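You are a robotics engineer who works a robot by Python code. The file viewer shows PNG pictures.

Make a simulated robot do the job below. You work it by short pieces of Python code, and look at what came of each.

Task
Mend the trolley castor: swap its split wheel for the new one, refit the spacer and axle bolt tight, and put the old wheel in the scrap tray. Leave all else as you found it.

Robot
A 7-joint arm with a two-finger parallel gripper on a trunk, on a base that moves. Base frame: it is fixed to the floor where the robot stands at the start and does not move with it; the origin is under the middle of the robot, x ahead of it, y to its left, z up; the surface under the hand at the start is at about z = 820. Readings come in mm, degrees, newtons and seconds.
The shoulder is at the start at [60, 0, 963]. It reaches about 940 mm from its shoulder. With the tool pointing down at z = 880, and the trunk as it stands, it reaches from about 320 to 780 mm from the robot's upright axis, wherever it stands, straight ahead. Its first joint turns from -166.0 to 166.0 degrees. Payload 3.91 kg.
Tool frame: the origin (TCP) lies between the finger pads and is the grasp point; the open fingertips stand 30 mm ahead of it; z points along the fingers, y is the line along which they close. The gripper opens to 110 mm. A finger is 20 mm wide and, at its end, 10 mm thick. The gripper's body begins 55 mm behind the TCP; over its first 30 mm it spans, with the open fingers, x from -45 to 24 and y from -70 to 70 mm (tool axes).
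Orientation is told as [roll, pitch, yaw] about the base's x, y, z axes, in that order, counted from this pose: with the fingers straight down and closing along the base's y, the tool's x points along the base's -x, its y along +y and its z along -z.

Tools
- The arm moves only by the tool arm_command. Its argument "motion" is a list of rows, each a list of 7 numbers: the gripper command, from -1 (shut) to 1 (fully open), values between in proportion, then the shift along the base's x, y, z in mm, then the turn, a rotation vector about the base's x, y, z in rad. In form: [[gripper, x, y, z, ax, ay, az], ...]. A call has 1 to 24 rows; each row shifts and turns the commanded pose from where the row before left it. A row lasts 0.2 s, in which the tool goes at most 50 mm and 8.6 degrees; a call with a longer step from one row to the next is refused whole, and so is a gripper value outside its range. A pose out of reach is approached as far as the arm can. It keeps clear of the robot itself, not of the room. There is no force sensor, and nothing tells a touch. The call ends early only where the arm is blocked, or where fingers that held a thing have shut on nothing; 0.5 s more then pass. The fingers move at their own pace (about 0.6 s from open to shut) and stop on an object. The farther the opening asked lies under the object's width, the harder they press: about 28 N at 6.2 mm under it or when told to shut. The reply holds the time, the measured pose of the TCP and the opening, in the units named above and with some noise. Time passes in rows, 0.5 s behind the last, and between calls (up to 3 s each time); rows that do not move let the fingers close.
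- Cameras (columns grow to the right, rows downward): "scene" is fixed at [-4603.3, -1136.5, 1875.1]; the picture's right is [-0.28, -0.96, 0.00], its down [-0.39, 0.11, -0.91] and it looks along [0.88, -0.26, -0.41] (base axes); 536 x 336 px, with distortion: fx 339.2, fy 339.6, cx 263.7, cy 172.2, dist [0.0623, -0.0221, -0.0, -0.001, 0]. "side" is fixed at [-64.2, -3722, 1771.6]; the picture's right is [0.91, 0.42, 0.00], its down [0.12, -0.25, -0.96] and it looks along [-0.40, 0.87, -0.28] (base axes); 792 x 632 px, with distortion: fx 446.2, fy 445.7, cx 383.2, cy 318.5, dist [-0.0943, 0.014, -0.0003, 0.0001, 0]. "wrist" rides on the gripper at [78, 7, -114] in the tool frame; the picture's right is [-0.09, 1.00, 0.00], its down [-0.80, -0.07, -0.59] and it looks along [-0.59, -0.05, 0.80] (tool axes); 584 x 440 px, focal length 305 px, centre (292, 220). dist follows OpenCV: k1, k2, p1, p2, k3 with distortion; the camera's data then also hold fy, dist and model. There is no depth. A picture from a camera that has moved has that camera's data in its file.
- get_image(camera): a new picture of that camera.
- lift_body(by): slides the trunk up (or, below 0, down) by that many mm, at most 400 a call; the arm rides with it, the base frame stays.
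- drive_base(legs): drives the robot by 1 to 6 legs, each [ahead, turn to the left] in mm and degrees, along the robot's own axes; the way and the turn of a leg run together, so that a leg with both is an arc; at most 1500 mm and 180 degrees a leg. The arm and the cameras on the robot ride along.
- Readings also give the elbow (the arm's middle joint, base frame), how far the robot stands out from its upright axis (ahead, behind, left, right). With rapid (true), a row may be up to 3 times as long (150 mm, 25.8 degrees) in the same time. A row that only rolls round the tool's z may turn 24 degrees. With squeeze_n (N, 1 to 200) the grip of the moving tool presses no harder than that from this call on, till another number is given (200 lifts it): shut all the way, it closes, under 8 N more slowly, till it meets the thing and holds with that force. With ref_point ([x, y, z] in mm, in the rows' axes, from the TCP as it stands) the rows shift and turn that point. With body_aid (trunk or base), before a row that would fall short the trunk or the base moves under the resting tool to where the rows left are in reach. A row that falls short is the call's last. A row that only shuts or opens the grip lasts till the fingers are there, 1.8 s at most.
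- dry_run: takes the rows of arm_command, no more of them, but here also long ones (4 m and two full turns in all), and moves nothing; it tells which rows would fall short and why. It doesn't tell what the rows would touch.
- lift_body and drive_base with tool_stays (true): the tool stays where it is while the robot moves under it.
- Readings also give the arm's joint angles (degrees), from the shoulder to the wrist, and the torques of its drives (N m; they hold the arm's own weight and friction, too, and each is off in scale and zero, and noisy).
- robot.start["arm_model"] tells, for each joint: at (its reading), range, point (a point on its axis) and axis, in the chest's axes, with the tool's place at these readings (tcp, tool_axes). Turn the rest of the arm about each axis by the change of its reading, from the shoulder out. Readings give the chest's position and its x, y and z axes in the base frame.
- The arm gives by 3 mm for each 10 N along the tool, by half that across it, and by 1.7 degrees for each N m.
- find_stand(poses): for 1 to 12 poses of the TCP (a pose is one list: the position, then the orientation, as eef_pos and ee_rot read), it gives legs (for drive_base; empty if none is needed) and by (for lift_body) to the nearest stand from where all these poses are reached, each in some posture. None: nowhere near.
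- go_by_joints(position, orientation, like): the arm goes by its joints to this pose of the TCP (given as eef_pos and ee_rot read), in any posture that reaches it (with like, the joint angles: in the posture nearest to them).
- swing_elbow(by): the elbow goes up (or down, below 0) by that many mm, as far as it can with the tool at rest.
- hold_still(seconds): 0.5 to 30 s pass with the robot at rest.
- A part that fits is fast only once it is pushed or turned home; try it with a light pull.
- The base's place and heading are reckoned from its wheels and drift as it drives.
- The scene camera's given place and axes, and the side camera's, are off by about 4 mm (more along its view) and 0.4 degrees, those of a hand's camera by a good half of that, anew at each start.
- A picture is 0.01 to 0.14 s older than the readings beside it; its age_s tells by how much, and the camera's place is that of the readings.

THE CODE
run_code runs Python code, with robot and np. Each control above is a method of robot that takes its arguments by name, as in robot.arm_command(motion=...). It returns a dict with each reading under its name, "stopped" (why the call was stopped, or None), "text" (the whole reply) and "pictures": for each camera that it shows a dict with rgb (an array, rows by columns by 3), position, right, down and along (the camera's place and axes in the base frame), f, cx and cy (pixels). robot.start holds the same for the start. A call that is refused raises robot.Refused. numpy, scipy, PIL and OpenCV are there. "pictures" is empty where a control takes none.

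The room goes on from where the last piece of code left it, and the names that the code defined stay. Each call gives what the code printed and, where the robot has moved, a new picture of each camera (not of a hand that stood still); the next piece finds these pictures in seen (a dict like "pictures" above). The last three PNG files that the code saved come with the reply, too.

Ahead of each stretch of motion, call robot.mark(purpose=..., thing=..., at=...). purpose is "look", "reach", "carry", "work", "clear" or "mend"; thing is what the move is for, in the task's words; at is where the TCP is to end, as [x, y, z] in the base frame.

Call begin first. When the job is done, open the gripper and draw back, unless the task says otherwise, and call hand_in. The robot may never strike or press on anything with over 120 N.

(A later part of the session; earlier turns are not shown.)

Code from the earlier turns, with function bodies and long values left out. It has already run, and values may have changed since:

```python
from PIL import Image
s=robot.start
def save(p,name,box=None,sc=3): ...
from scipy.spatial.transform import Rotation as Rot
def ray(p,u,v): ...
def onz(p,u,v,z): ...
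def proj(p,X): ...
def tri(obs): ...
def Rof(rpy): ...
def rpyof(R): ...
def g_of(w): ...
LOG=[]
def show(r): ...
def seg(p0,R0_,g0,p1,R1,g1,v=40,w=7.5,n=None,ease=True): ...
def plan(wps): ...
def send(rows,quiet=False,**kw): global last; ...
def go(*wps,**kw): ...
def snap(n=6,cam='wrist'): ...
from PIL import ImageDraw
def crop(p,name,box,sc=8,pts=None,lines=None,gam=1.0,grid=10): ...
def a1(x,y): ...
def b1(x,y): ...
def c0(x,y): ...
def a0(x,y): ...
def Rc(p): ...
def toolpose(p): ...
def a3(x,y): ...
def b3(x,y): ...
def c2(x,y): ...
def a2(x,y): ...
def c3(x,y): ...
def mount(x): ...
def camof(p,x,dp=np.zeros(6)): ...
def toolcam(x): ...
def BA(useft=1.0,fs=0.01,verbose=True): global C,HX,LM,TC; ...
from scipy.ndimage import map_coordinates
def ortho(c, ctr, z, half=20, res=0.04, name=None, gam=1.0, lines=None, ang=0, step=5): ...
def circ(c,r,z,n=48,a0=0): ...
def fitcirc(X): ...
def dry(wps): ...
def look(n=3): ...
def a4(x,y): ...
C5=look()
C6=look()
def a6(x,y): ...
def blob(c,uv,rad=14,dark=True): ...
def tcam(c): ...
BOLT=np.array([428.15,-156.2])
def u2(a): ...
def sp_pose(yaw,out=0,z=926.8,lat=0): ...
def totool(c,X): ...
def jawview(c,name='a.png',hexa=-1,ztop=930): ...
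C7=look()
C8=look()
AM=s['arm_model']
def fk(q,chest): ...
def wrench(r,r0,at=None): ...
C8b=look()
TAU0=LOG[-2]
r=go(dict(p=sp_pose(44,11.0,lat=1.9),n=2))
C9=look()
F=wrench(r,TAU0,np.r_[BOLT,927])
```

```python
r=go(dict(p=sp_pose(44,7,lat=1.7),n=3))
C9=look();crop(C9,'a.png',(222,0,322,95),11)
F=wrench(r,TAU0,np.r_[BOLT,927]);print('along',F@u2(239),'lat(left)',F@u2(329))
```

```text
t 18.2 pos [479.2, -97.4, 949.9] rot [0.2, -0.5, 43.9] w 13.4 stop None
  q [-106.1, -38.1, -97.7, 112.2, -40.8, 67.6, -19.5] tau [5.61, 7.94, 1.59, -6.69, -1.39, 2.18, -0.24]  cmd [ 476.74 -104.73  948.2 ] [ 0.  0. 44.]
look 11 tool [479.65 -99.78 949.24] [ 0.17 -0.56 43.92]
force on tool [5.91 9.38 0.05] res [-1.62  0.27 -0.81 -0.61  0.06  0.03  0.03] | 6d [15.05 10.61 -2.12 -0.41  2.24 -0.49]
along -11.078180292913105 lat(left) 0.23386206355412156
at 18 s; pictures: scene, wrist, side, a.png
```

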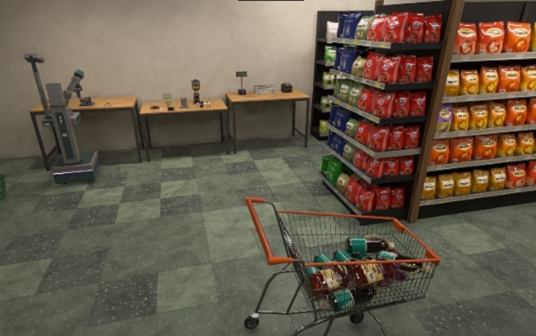

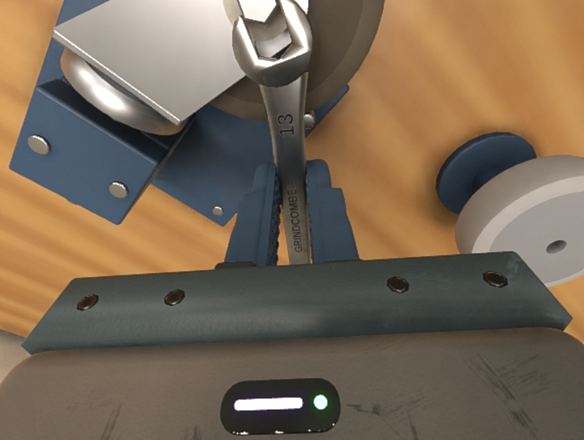

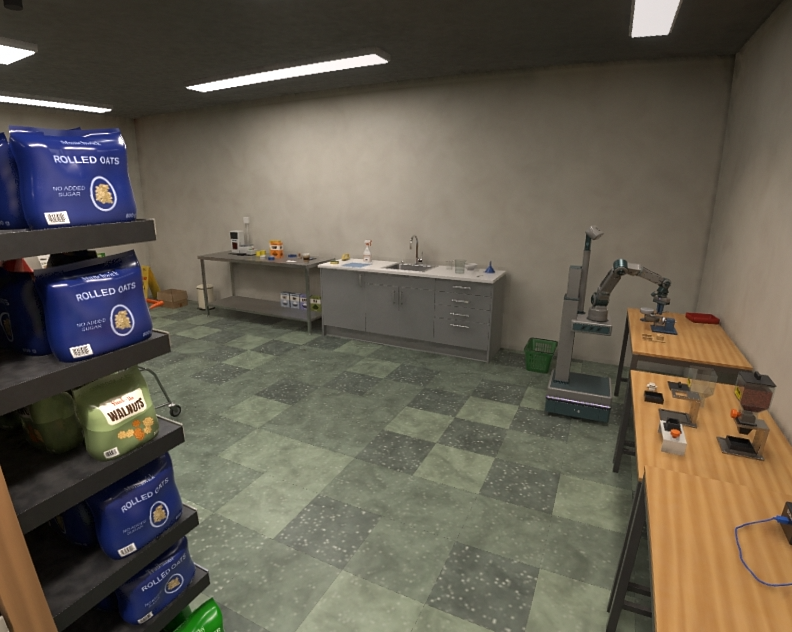

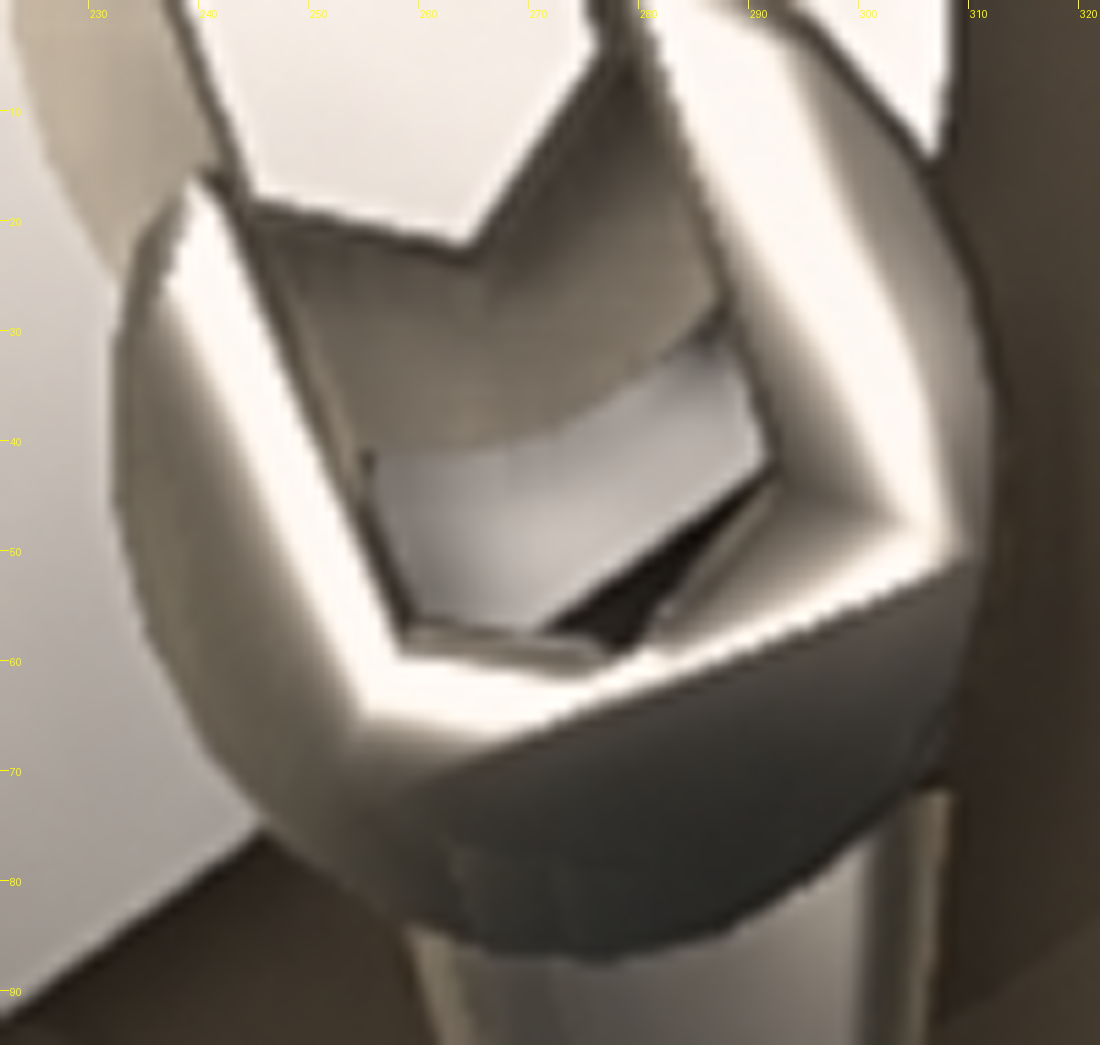

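```python
def prof(c,al0,al1,z=18.4,lats=np.arange(-10,10,0.02)):
    q=tcam(c);o=[]
    for a in np.linspace(al0,al1,15):
        X=np.array([63.5,3.1,-z])+a*u2(15)+lats[:,None]*u2(-75);uv=proj(q,X)-.5
        o.append([map_coordinates(np.asarray(c['rgb'])[...,k],[uv[:,1],uv[:,0]],order=3,cval=0) for k in range(3)])
    return lats,np.mean(o,0)
def plot(curves,name):
    I=Image.new('RGB',(1600,800),'white');D=ImageDraw.Draw(I)
    for k in np.arange(-10,10.1,.5):
        D.line([((k+10)*80,0),((k+10)*80,800)],fill=(220,220,220));D.text(((k+10)*80+2,0),str(k),fill='black')
    for (x,y),col in zip(curves,['red','blue','green','black','orange','purple']):
        D.line([((a+10)*80,790-b*3) for a,b in zip(x,y)],fill=col,width=2)
    I.save(name)
cs=[]
for c,a,b in [(C6,-2,1),(C6,5,7),(C5,3,7),(C9,9.2,9.6),(C9,11,12),(C7,11.5,13)]:
    x,y=prof(c,a,b);cs.append((x,y[0]))
plot(cs,'a.png')
ortho(tcam(C9),np.array([63.5,3.1])+5*u2(15)[:2],-18.4,13,0.025,'b.png',ang=-75,step=1)
ortho(tcam(C6),np.array([63.5,3.1])+5*u2(15)[:2],-18.4,13,0.025,'c.png',ang=-75,step=1)
```

```text
at 18 s; pictures: a.png, b.png, c.png
```

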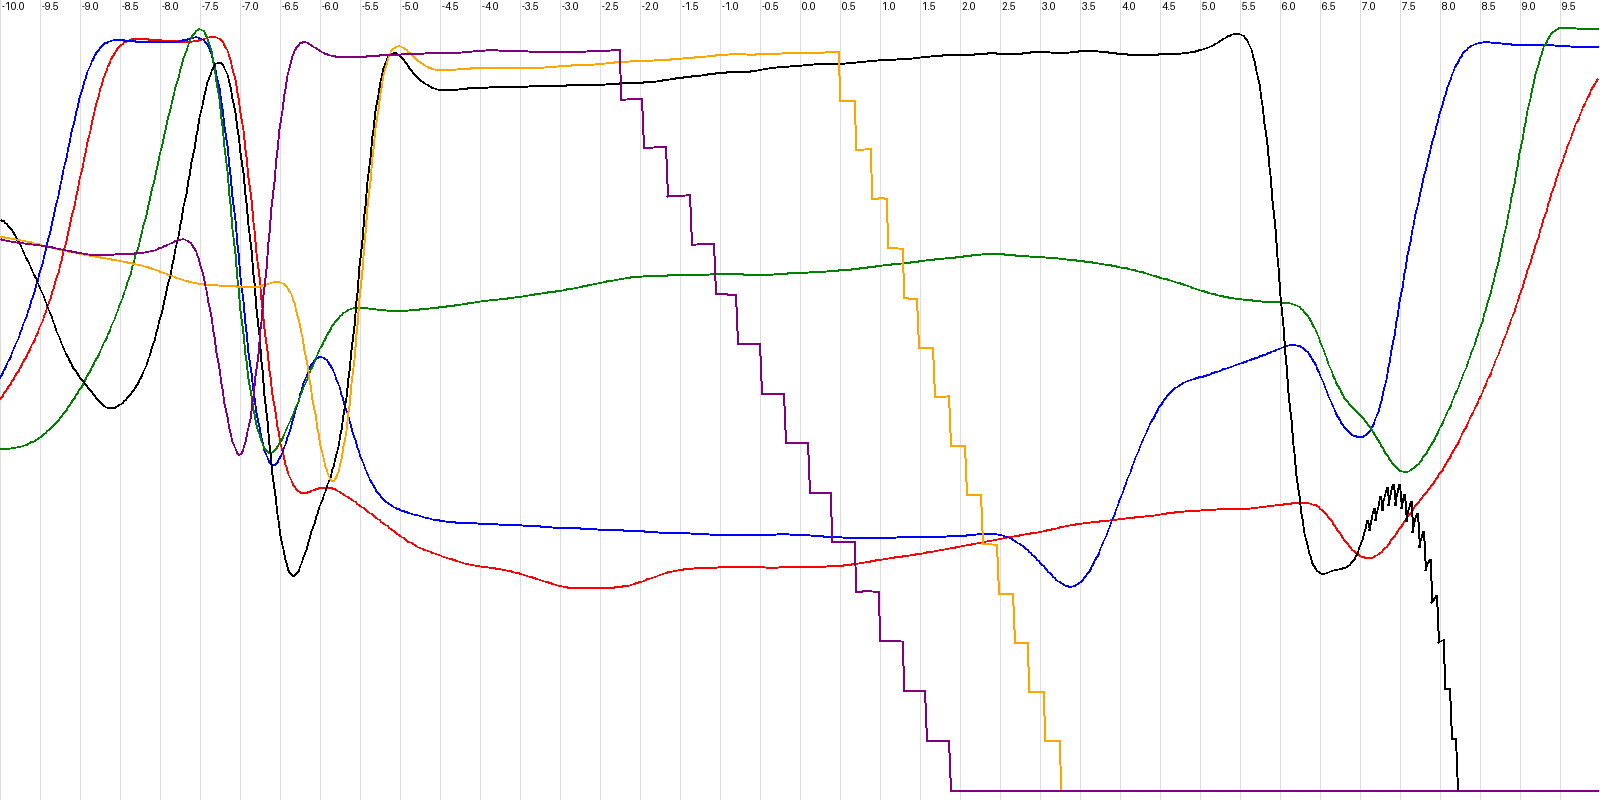

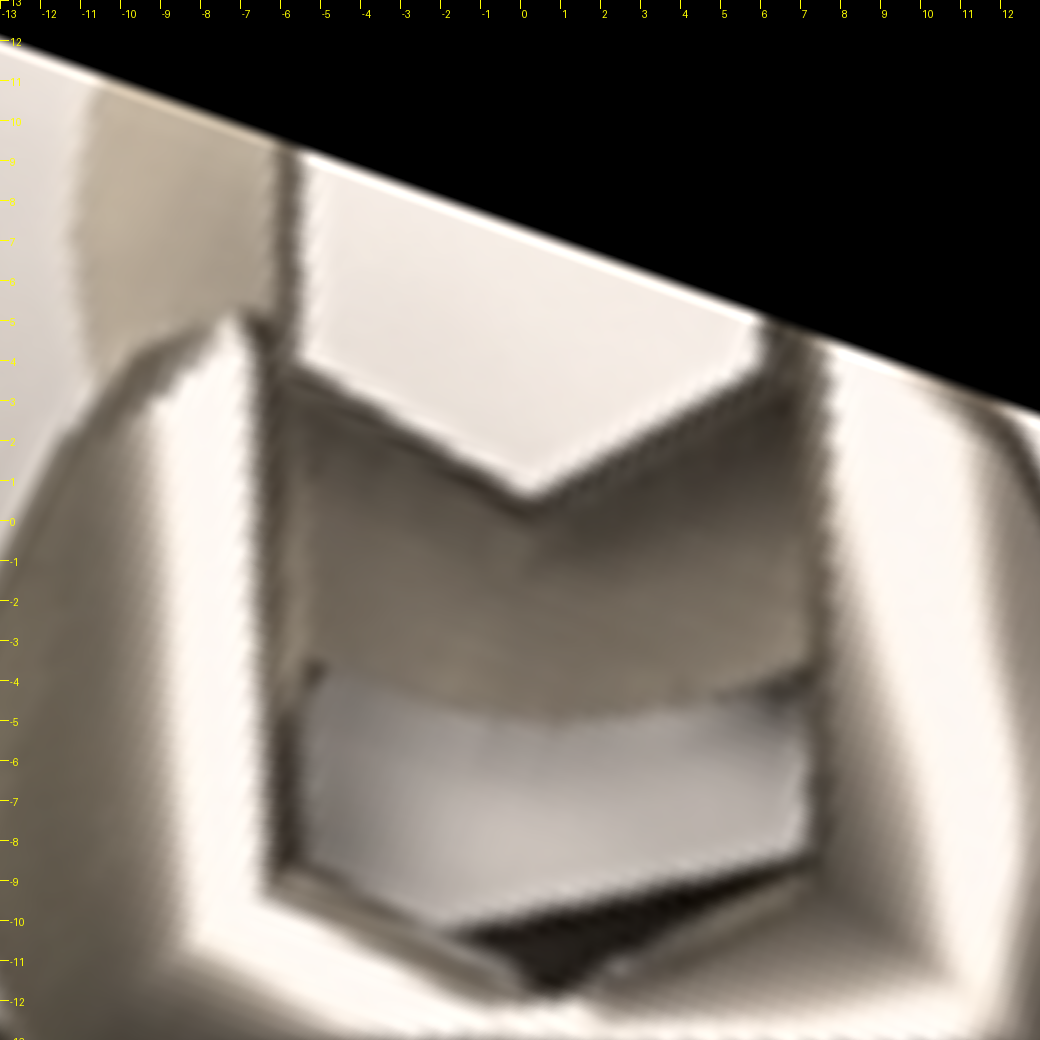

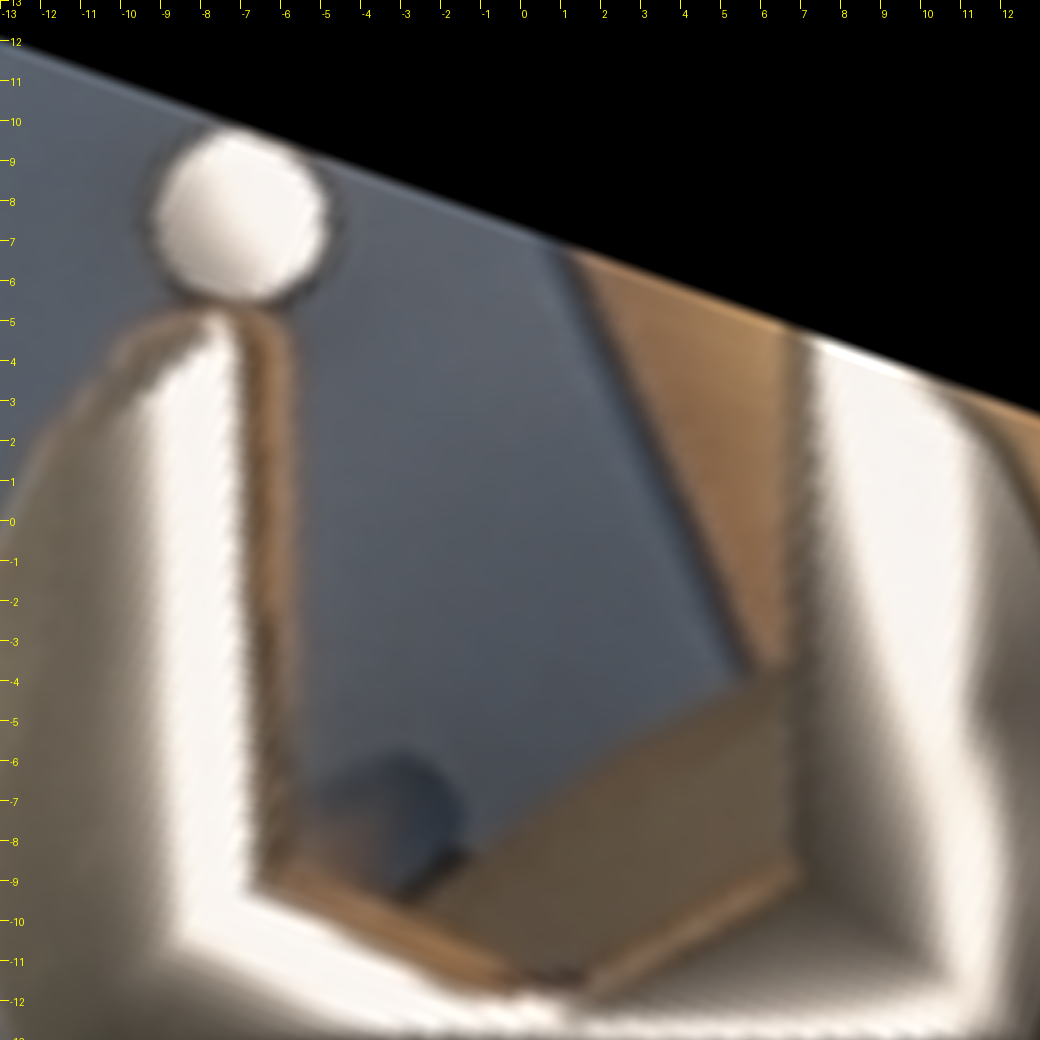

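```python
def jv(c,name='a.png',up=5,half=13): ortho(tcam(c),np.array([63.5,3.1])+up*u2(15)[:2],-18.4,half,half/450,name,ang=-75,step=1 if half<15 else 2)
r=go(dict(p=sp_pose(43,11,lat=2.2),R=[0,0,43],n=2),dict(p=sp_pose(43,10.5,lat=3.8),n=4))
C9=look();jv(C9)
F=wrench(r,TAU0,np.r_[BOLT,927]);print('along',F@u2(239),'lat(left)',F@u2(329))
```

```text
t 19.5 pos [482.3, -100.8, 949.8] rot [0.4, -0.2, 42.4] w 13.4 stop None
  q [-106.9, -38.1, -98.5, 111.5, -40.7, 67.9, -18.5] tau [1.68, 8.34, 2.9, -8.58, -1.08, 0.72, -0.3]  cmd [ 481.26 -103.74  948.2 ] [ 0.  0. 43.]
look 12 tool [ 481.33 -101.2   949.26] [ 0.39 -0.22 42.45]
force on tool [ 0.42  5.24 -0.68] res [-0.07 -0.03  0.04  0.04 -0.    0.01 -0.03] | 6d [ 0.5   5.33 -0.73 -0.02  0.03  0.03]
along -4.706019647524001 lat(left) -2.3357153267019544
at 20 s; pictures: scene, wrist, side, a.png
```

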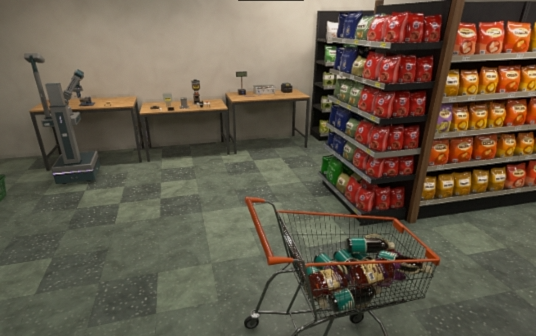

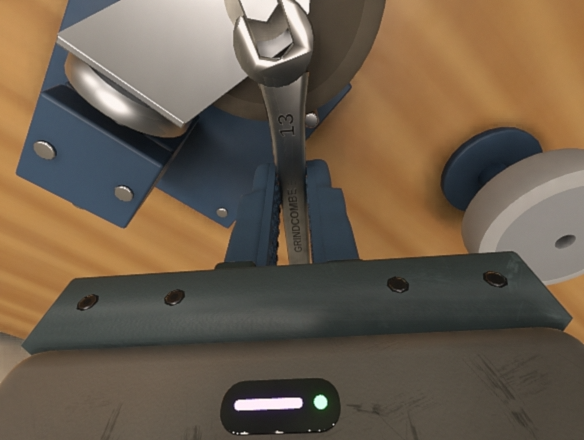

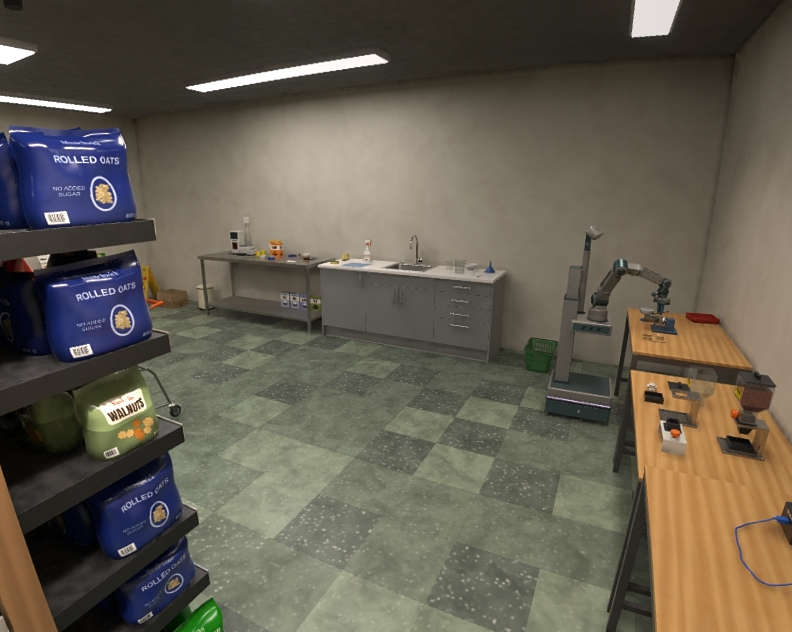

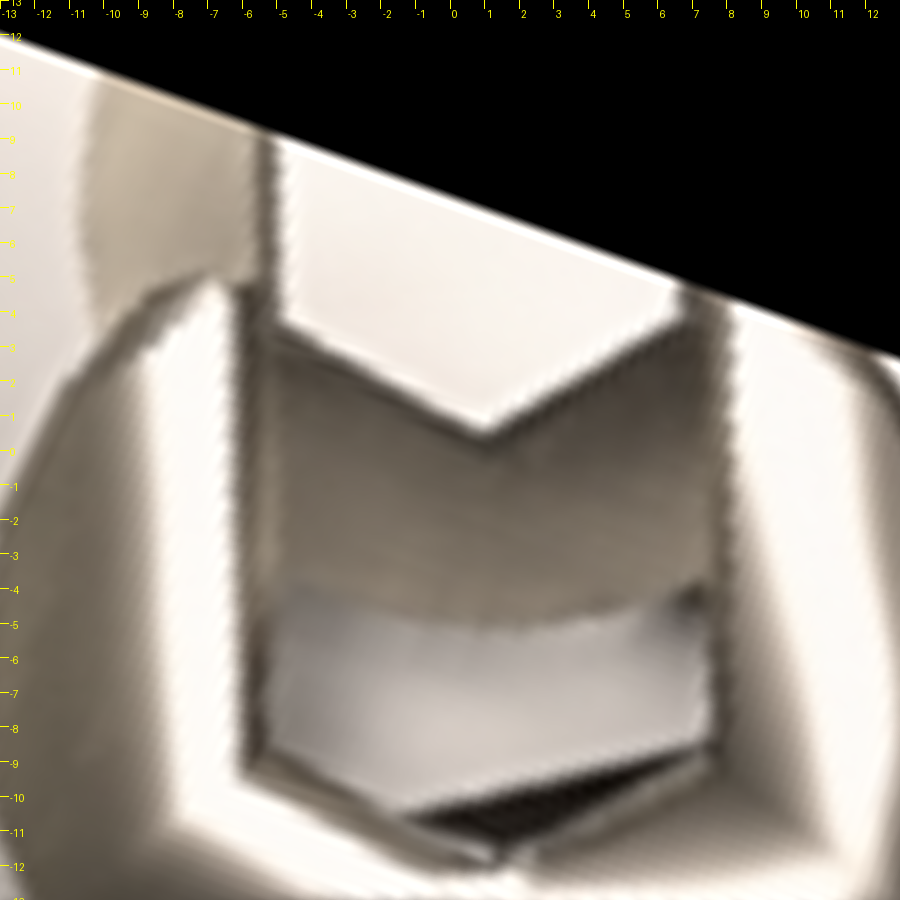

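```python
r=go(dict(p=sp_pose(43,7,lat=3.0),n=4))
C9=look();jv(C9)
F=wrench(r,TAU0,np.r_[BOLT,927]);print('along',F@u2(239),'lat(left)',F@u2(329))
```

```text
t 20.4 pos [482.3, -101.1, 950.2] rot [0.3, -0.5, 42.6] w 13.4 stop None
  q [-106.4, -38.1, -98.2, 111.7, -40.6, 67.7, -18.7] tau [4.77, 8.49, 1.93, -6.65, -1.29, 1.89, -0.3]  cmd [ 478.73 -106.28  948.2 ] [ 0.  0. 43.]
look 13 tool [ 481.45 -101.09  949.92] [ 0.31 -0.55 42.52]
force on tool [5.06 8.36 0.11] res [-1.28 -0.33 -0.74 -0.77  0.06  0.03  0.07] | 6d [14.14  9.09 -1.79 -0.26  2.21 -0.53]
along -9.774394652598914 lat(left) 0.03231876724724174
at 20 s; pictures: scene, wrist, side, a.png
```

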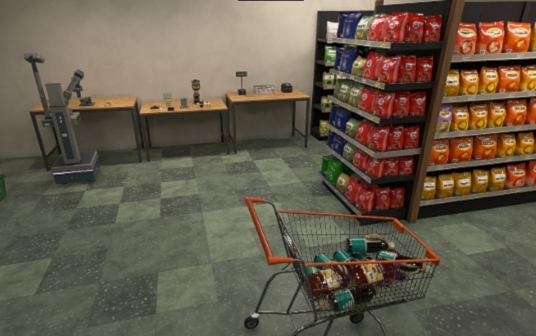

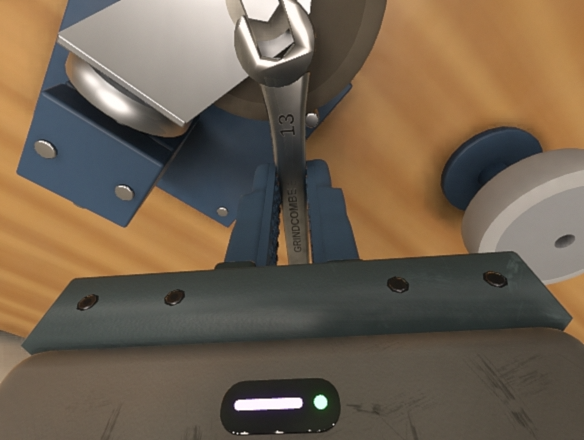

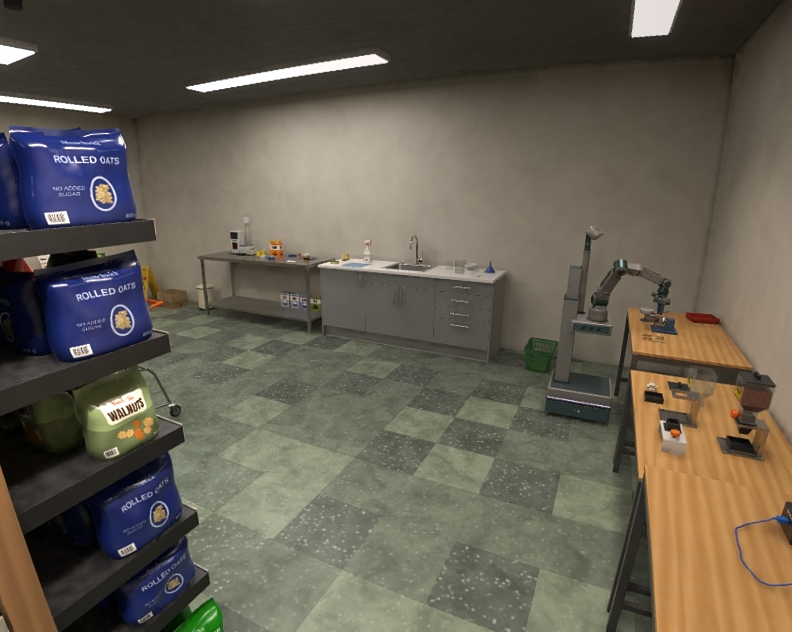

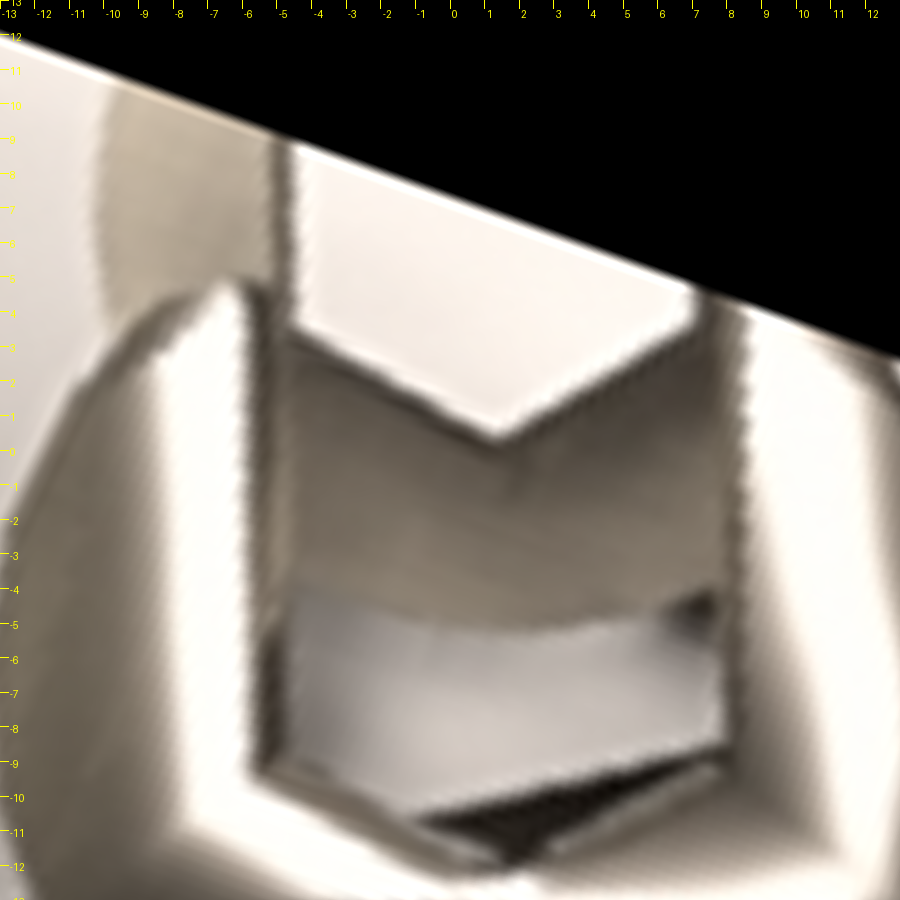

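```python
r=go(dict(p=sp_pose(40.5,10,lat=2.2),R=[0,0,40.5],n=2),dict(p=sp_pose(40.5,10,lat=-1.0),n=4))
C9=look();jv(C9)
F=wrench(r,TAU0,np.r_[BOLT,927]);print('along',F@u2(239),'lat(left)',F@u2(329))
```

```text
t 21.9 pos [482.9, -101.8, 949.2] rot [-0.2, -0.3, 40.8] w 13.2 stop None
  q [-106.7, -37.5, -98.7, 111.8, -40.6, 67.3, -17.0] tau [3.38, 8.38, 2.74, -4.92, 0.0, 1.95, 0.15]  cmd [ 479.26 -103.8   948.2 ] [ 0.   0.  40.5]
look 14 tool [ 482.25 -101.29  948.3 ] [-0.08 -0.36 40.75]
force on tool [7.8  3.64 0.95] res [-1.2  -0.63 -0.72 -0.84  0.09  0.04  0.02] | 6d [17.25  4.06 -0.88 -0.15  2.32 -0.52]
along -7.133911332195794 lat(left) 4.81010840707306
at 22 s; pictures: scene, wrist, side, a.png
```

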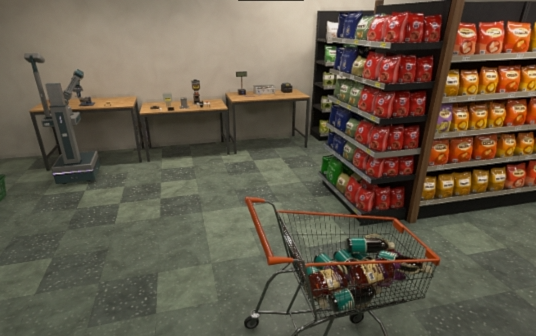

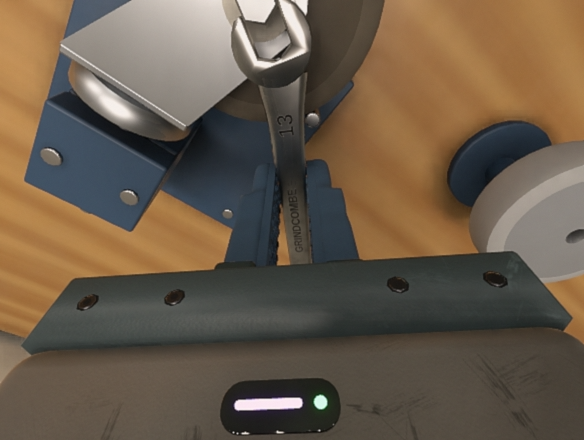

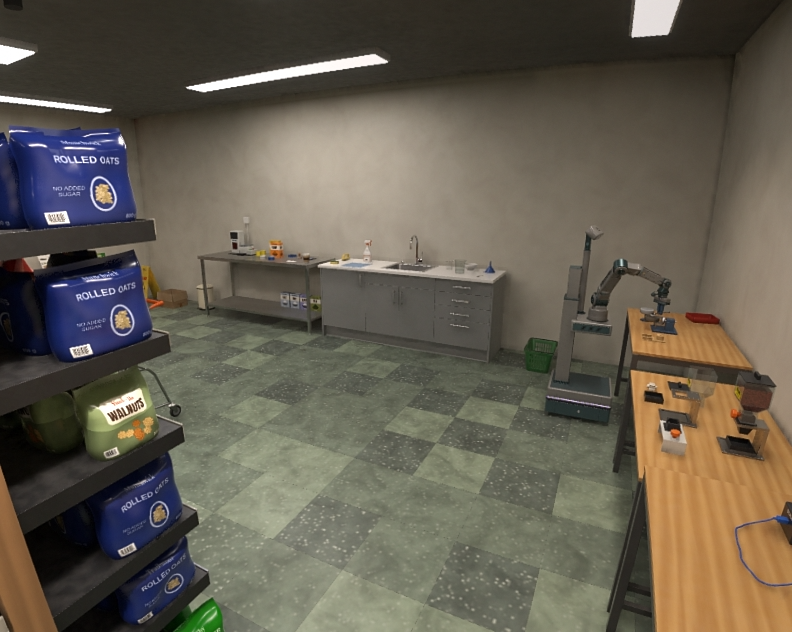

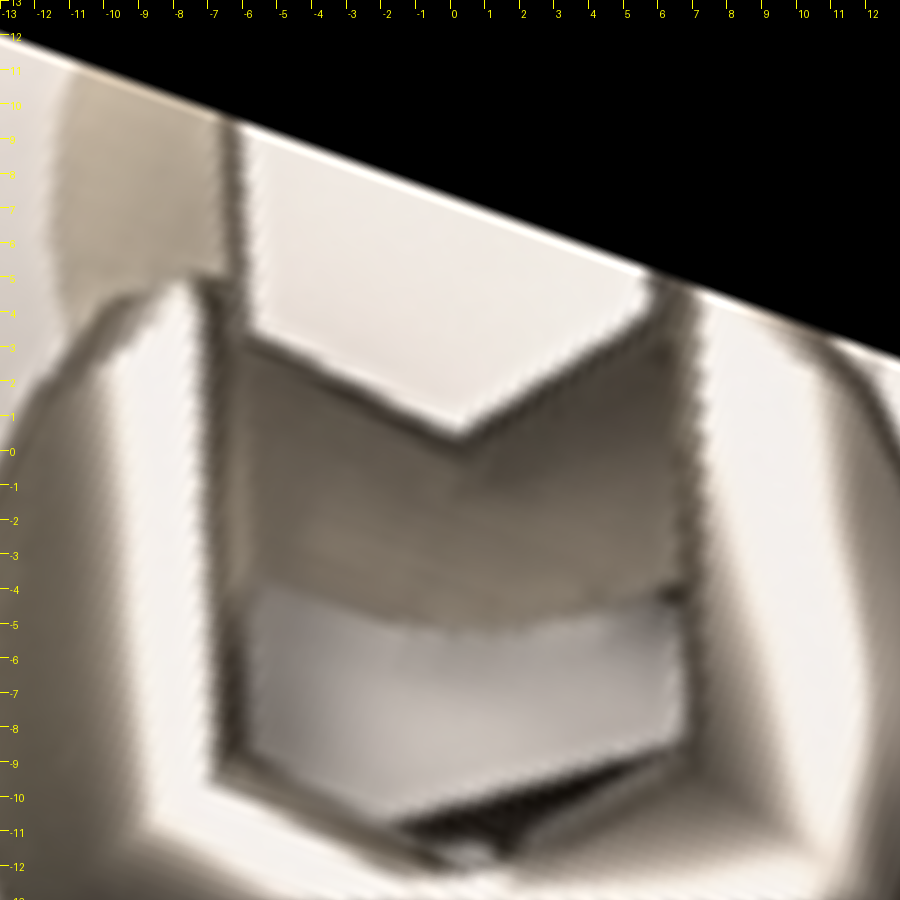

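```python
r=go(dict(p=sp_pose(43.3,8,lat=1.5),R=[0,0,43.3],n=2),dict(p=sp_pose(43.3,1.0,lat=1.5),n=4))
C9=look();jv(C9)
F=wrench(r,TAU0,np.r_[BOLT,927]);print('along',F@u2(239),'lat(left)',F@u2(329))
```

```text
t 23.3 pos [479.6, -100.4, 949.2] rot [0.1, -1.0, 43.3] w 13.2 stop None
  q [-105.2, -38.0, -97.3, 112.4, -40.6, 67.1, -19.5] tau [10.63, 8.17, -0.77, -5.79, -2.3, 4.3, -0.23]  cmd [ 474.04 -110.33  948.2 ] [ 0.   0.  43.3]
look 15 tool [ 479.32 -101.04  949.27] [ 0.13 -1.01 43.27]
force on tool [12.59 16.61 -1.4 ] res [-2.94  0.58 -1.26 -0.83  0.08  0.05 -0.01] | 6d [27.94 19.01 -5.27 -0.76  3.79 -0.72]
along -20.7254718730985 lat(left) 2.2374405200883913
at 23 s; pictures: scene, wrist, side, a.png
```

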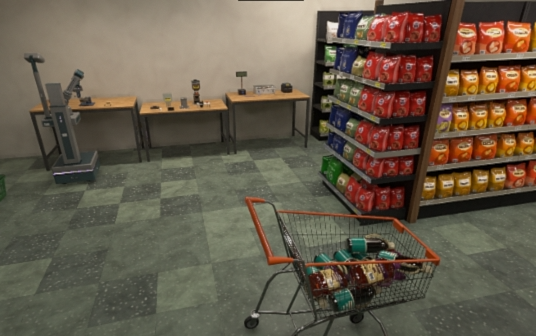

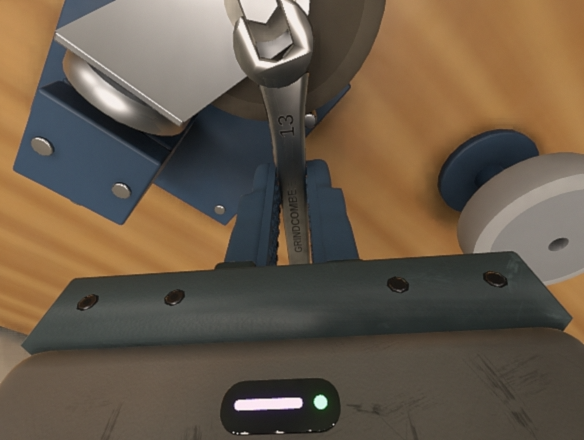

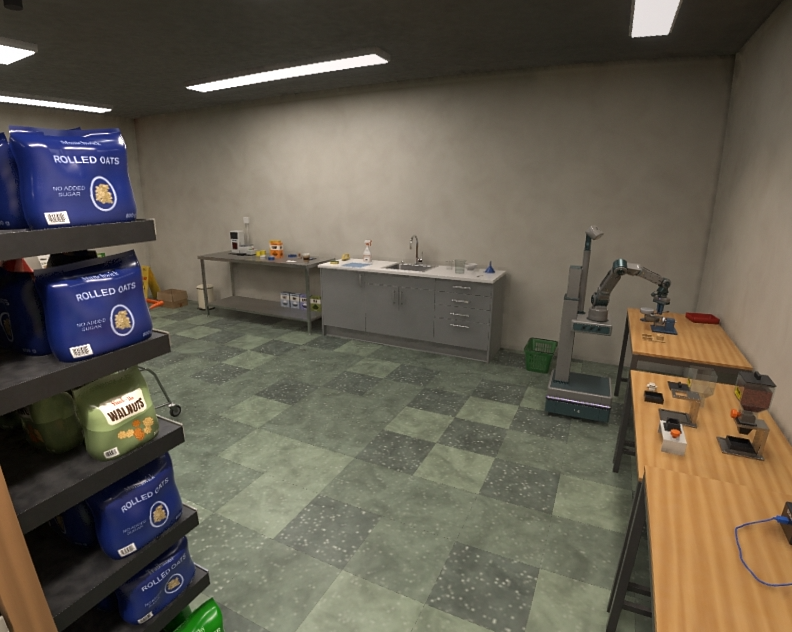

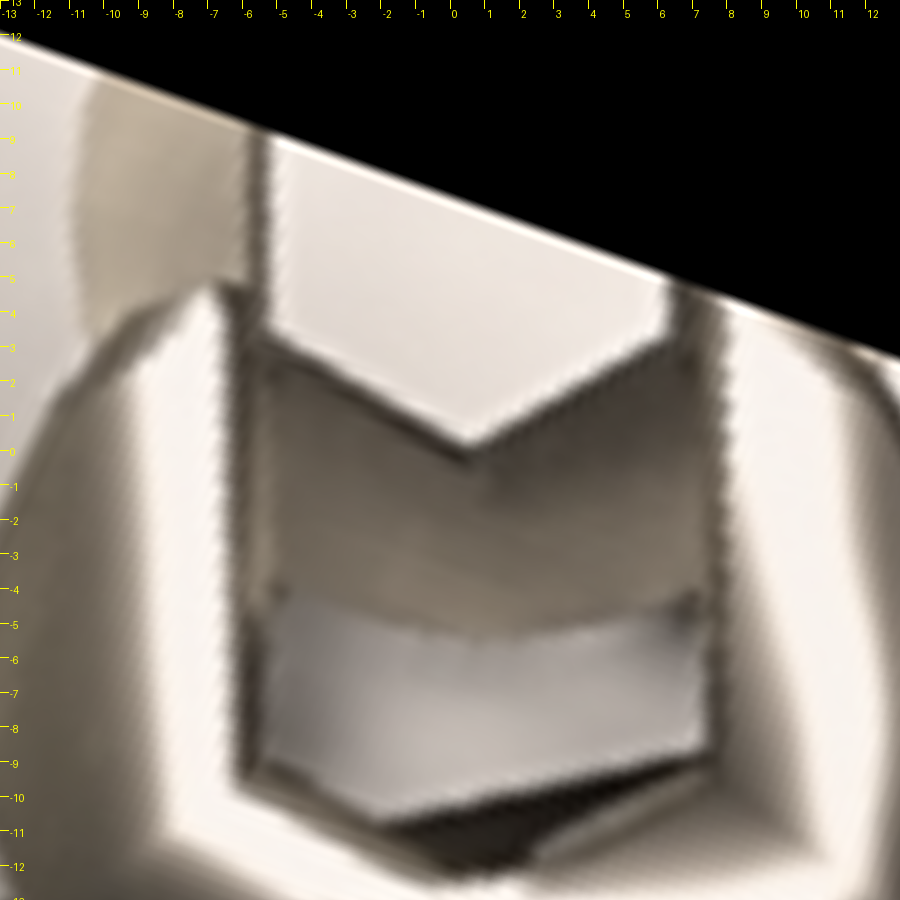

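```python
robot.mark(purpose='mend',thing='spanner',at=[float(x) for x in sp_pose(43,1.5,z=935.5,lat=1.2)])
r=go(dict(p=sp_pose(43,15,lat=1.2),R=[0,0,43],n=3),dict(p=sp_pose(43,15,z=936,lat=1.2),n=2),dict(p=sp_pose(43,1.5,z=935.5,lat=1.2),n=3))
C10=look();jv(C10,up=-1,half=16)
F=wrench(r,TAU0,np.r_[BOLT,927])
```

```text
t 25.5 pos [474.2, -109.6, 958.5] rot [0.2, 0.1, 43.1] w 13.4 stop None
  q [-104.3, -37.4, -96.8, 111.7, -40.3, 68.9, -20.4] tau [-0.2, 8.03, 4.46, -7.88, 0.06, 0.13, -0.07]  cmd [ 474.29 -109.99  956.9 ] [ 0.  0. 43.]
look 16 tool [ 475.21 -109.42  957.43] [ 0.03 -0.02 43.18]
force on tool [ 0.14 -0.12 -0.26] res [-0.2  -0.02  0.03  0.05 -0.02  0.    0.01] | 6d [ 0.73  0.25 -0.55 -0.12  0.15 -0.02]
at 26 s; pictures: scene, wrist, side, a.png
```

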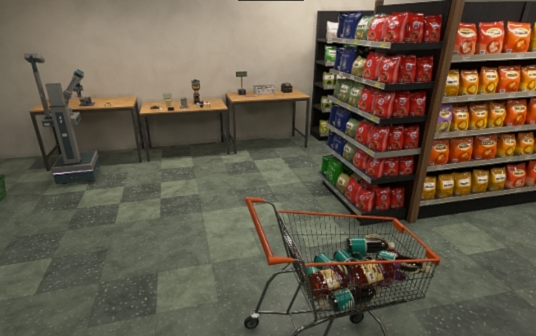

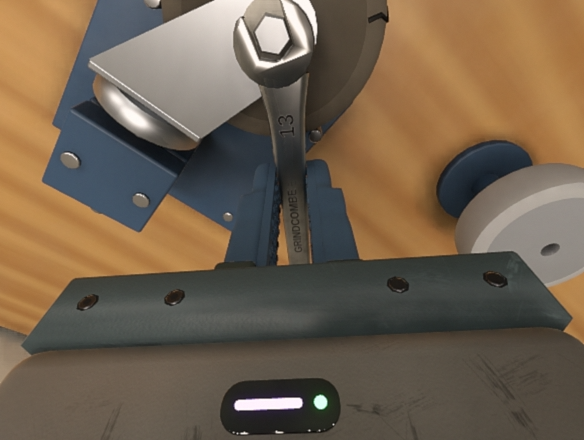

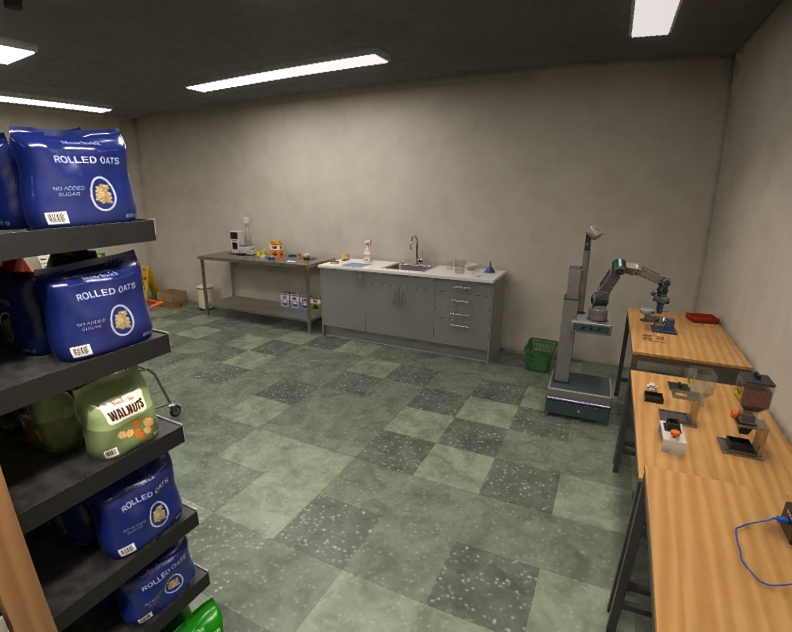

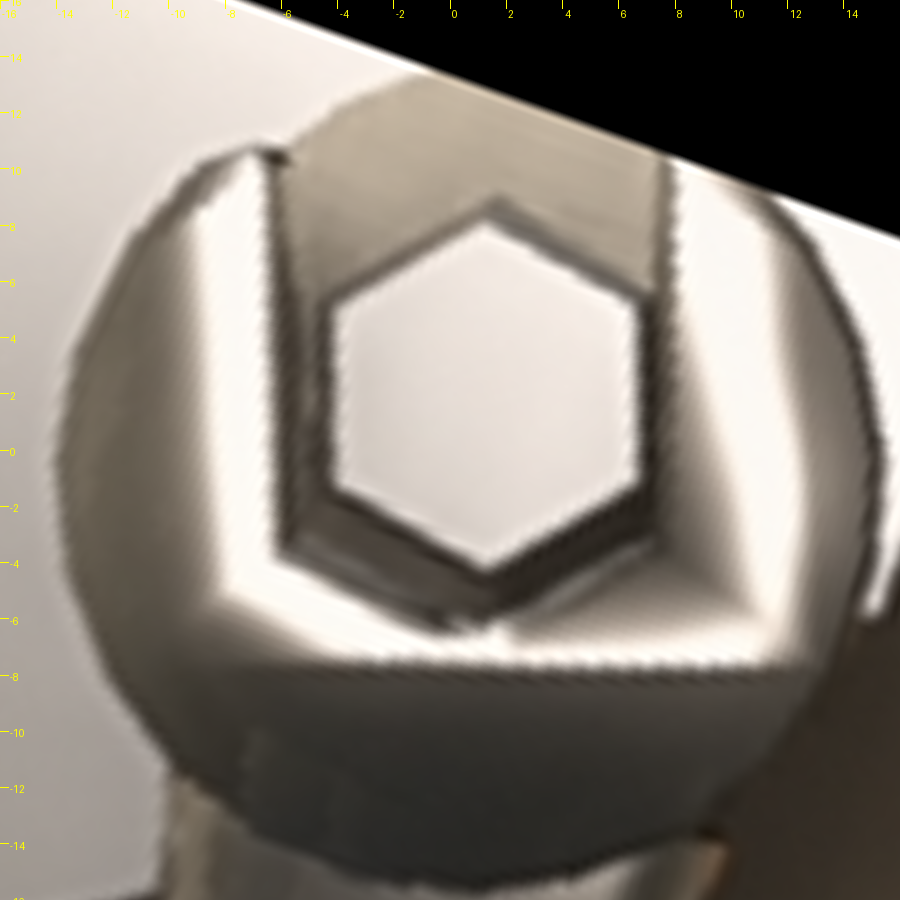

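```python
TAU0=r
r=go(dict(p=sp_pose(43,2.3,z=934,lat=1.3),n=1),dict(p=sp_pose(43,2.3,z=931,lat=1.3),n=3))
C11=look();jv(C11,up=-1,half=16)
F=wrench(r,TAU0,np.r_[BOLT,927])
```

```text
t 26.5 pos [473.7, -108.7, 953.7] rot [0.1, 0.2, 43.1] w 13.4 stop None
  q [-104.8, -37.6, -97.3, 112.0, -40.7, 68.6, -20.0] tau [-0.61, 7.98, 3.9, -7.49, -0.02, 0.1, 0.02]  cmd [ 474.8  -109.36  952.4 ] [ 0.  0. 43.]
look 17 tool [ 474.39 -108.96  953.59] [-0.05  0.24 43.11]
force on tool [0.14 0.42 1.57] res [ 0.59 -0.32  0.11 -0.06  0.04  0.   -0.1 ] | 6d [-1.7  -0.62  2.43  0.37 -0.43  0.15]
at 26 s; pictures: scene, wrist, side, a.png
```

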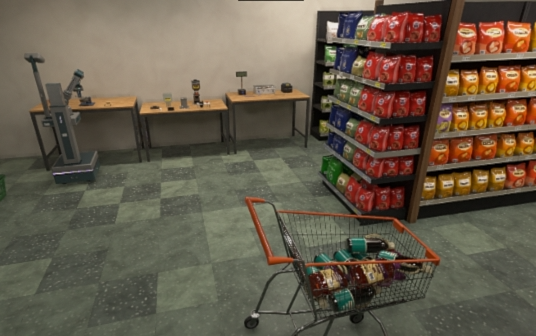

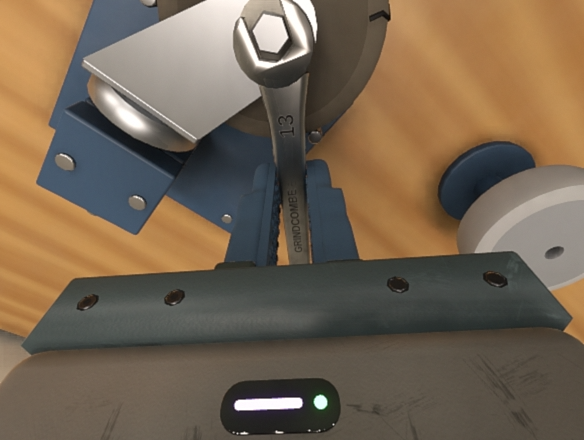

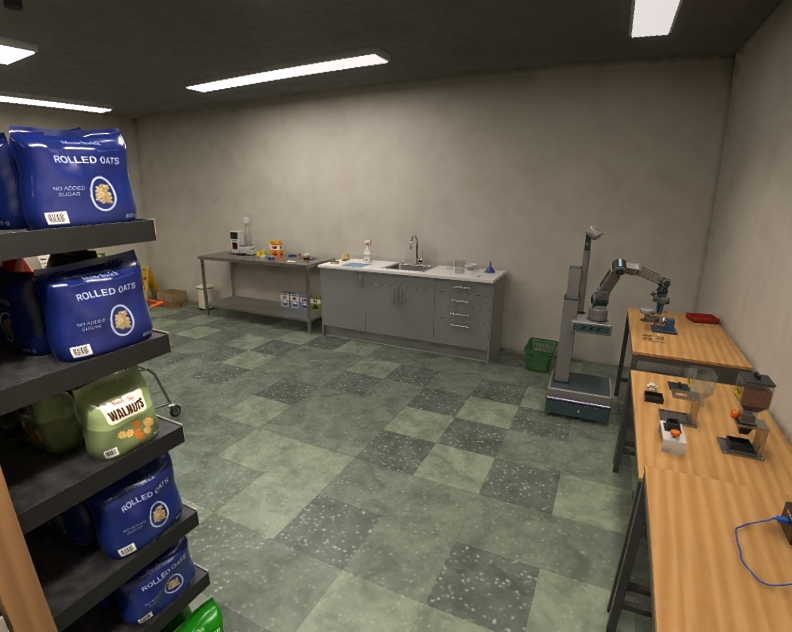

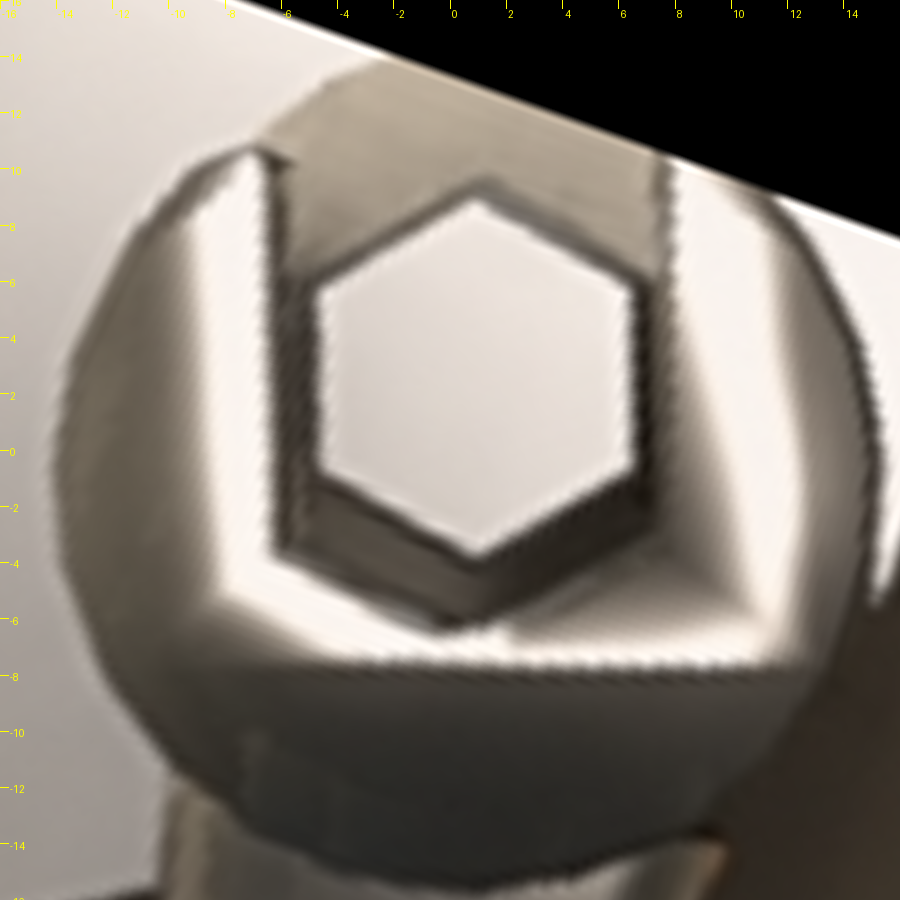

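```python
r=go(dict(p=sp_pose(43,2.3,z=930.3,lat=2.7),n=6))
C12=look();jv(C12,up=-1,half=16)
F=wrench(r,TAU0,np.r_[BOLT,927]);print('along',F@u2(239),'lat(left)',F@u2(329))
```

```text
t 27.7 pos [474.6, -108.9, 953.3] rot [0.1, 0.3, 43.1] w 13.2 stop None
  q [-105.1, -37.7, -97.6, 111.8, -40.7, 68.6, -20.0] tau [-0.41, 7.62, 4.17, -7.17, -0.03, -0.08, -0.06]  cmd [ 475.99 -110.11  951.7 ] [ 0.  0. 43.]
look 18 tool [ 475.01 -110.3   952.98] [ 0.03  0.31 43.06]
force on tool [-0.37  0.22  2.46] res [ 0.23 -0.19 -0.2  -0.31  0.06  0.   -0.04] | 6d [ 0.4  -0.64  2.77  0.29  0.19 -0.04]
along -2.8129989274261665e-05 lat(left) -0.42664582311616056
at 28 s; pictures: scene, wrist, side, a.png
```

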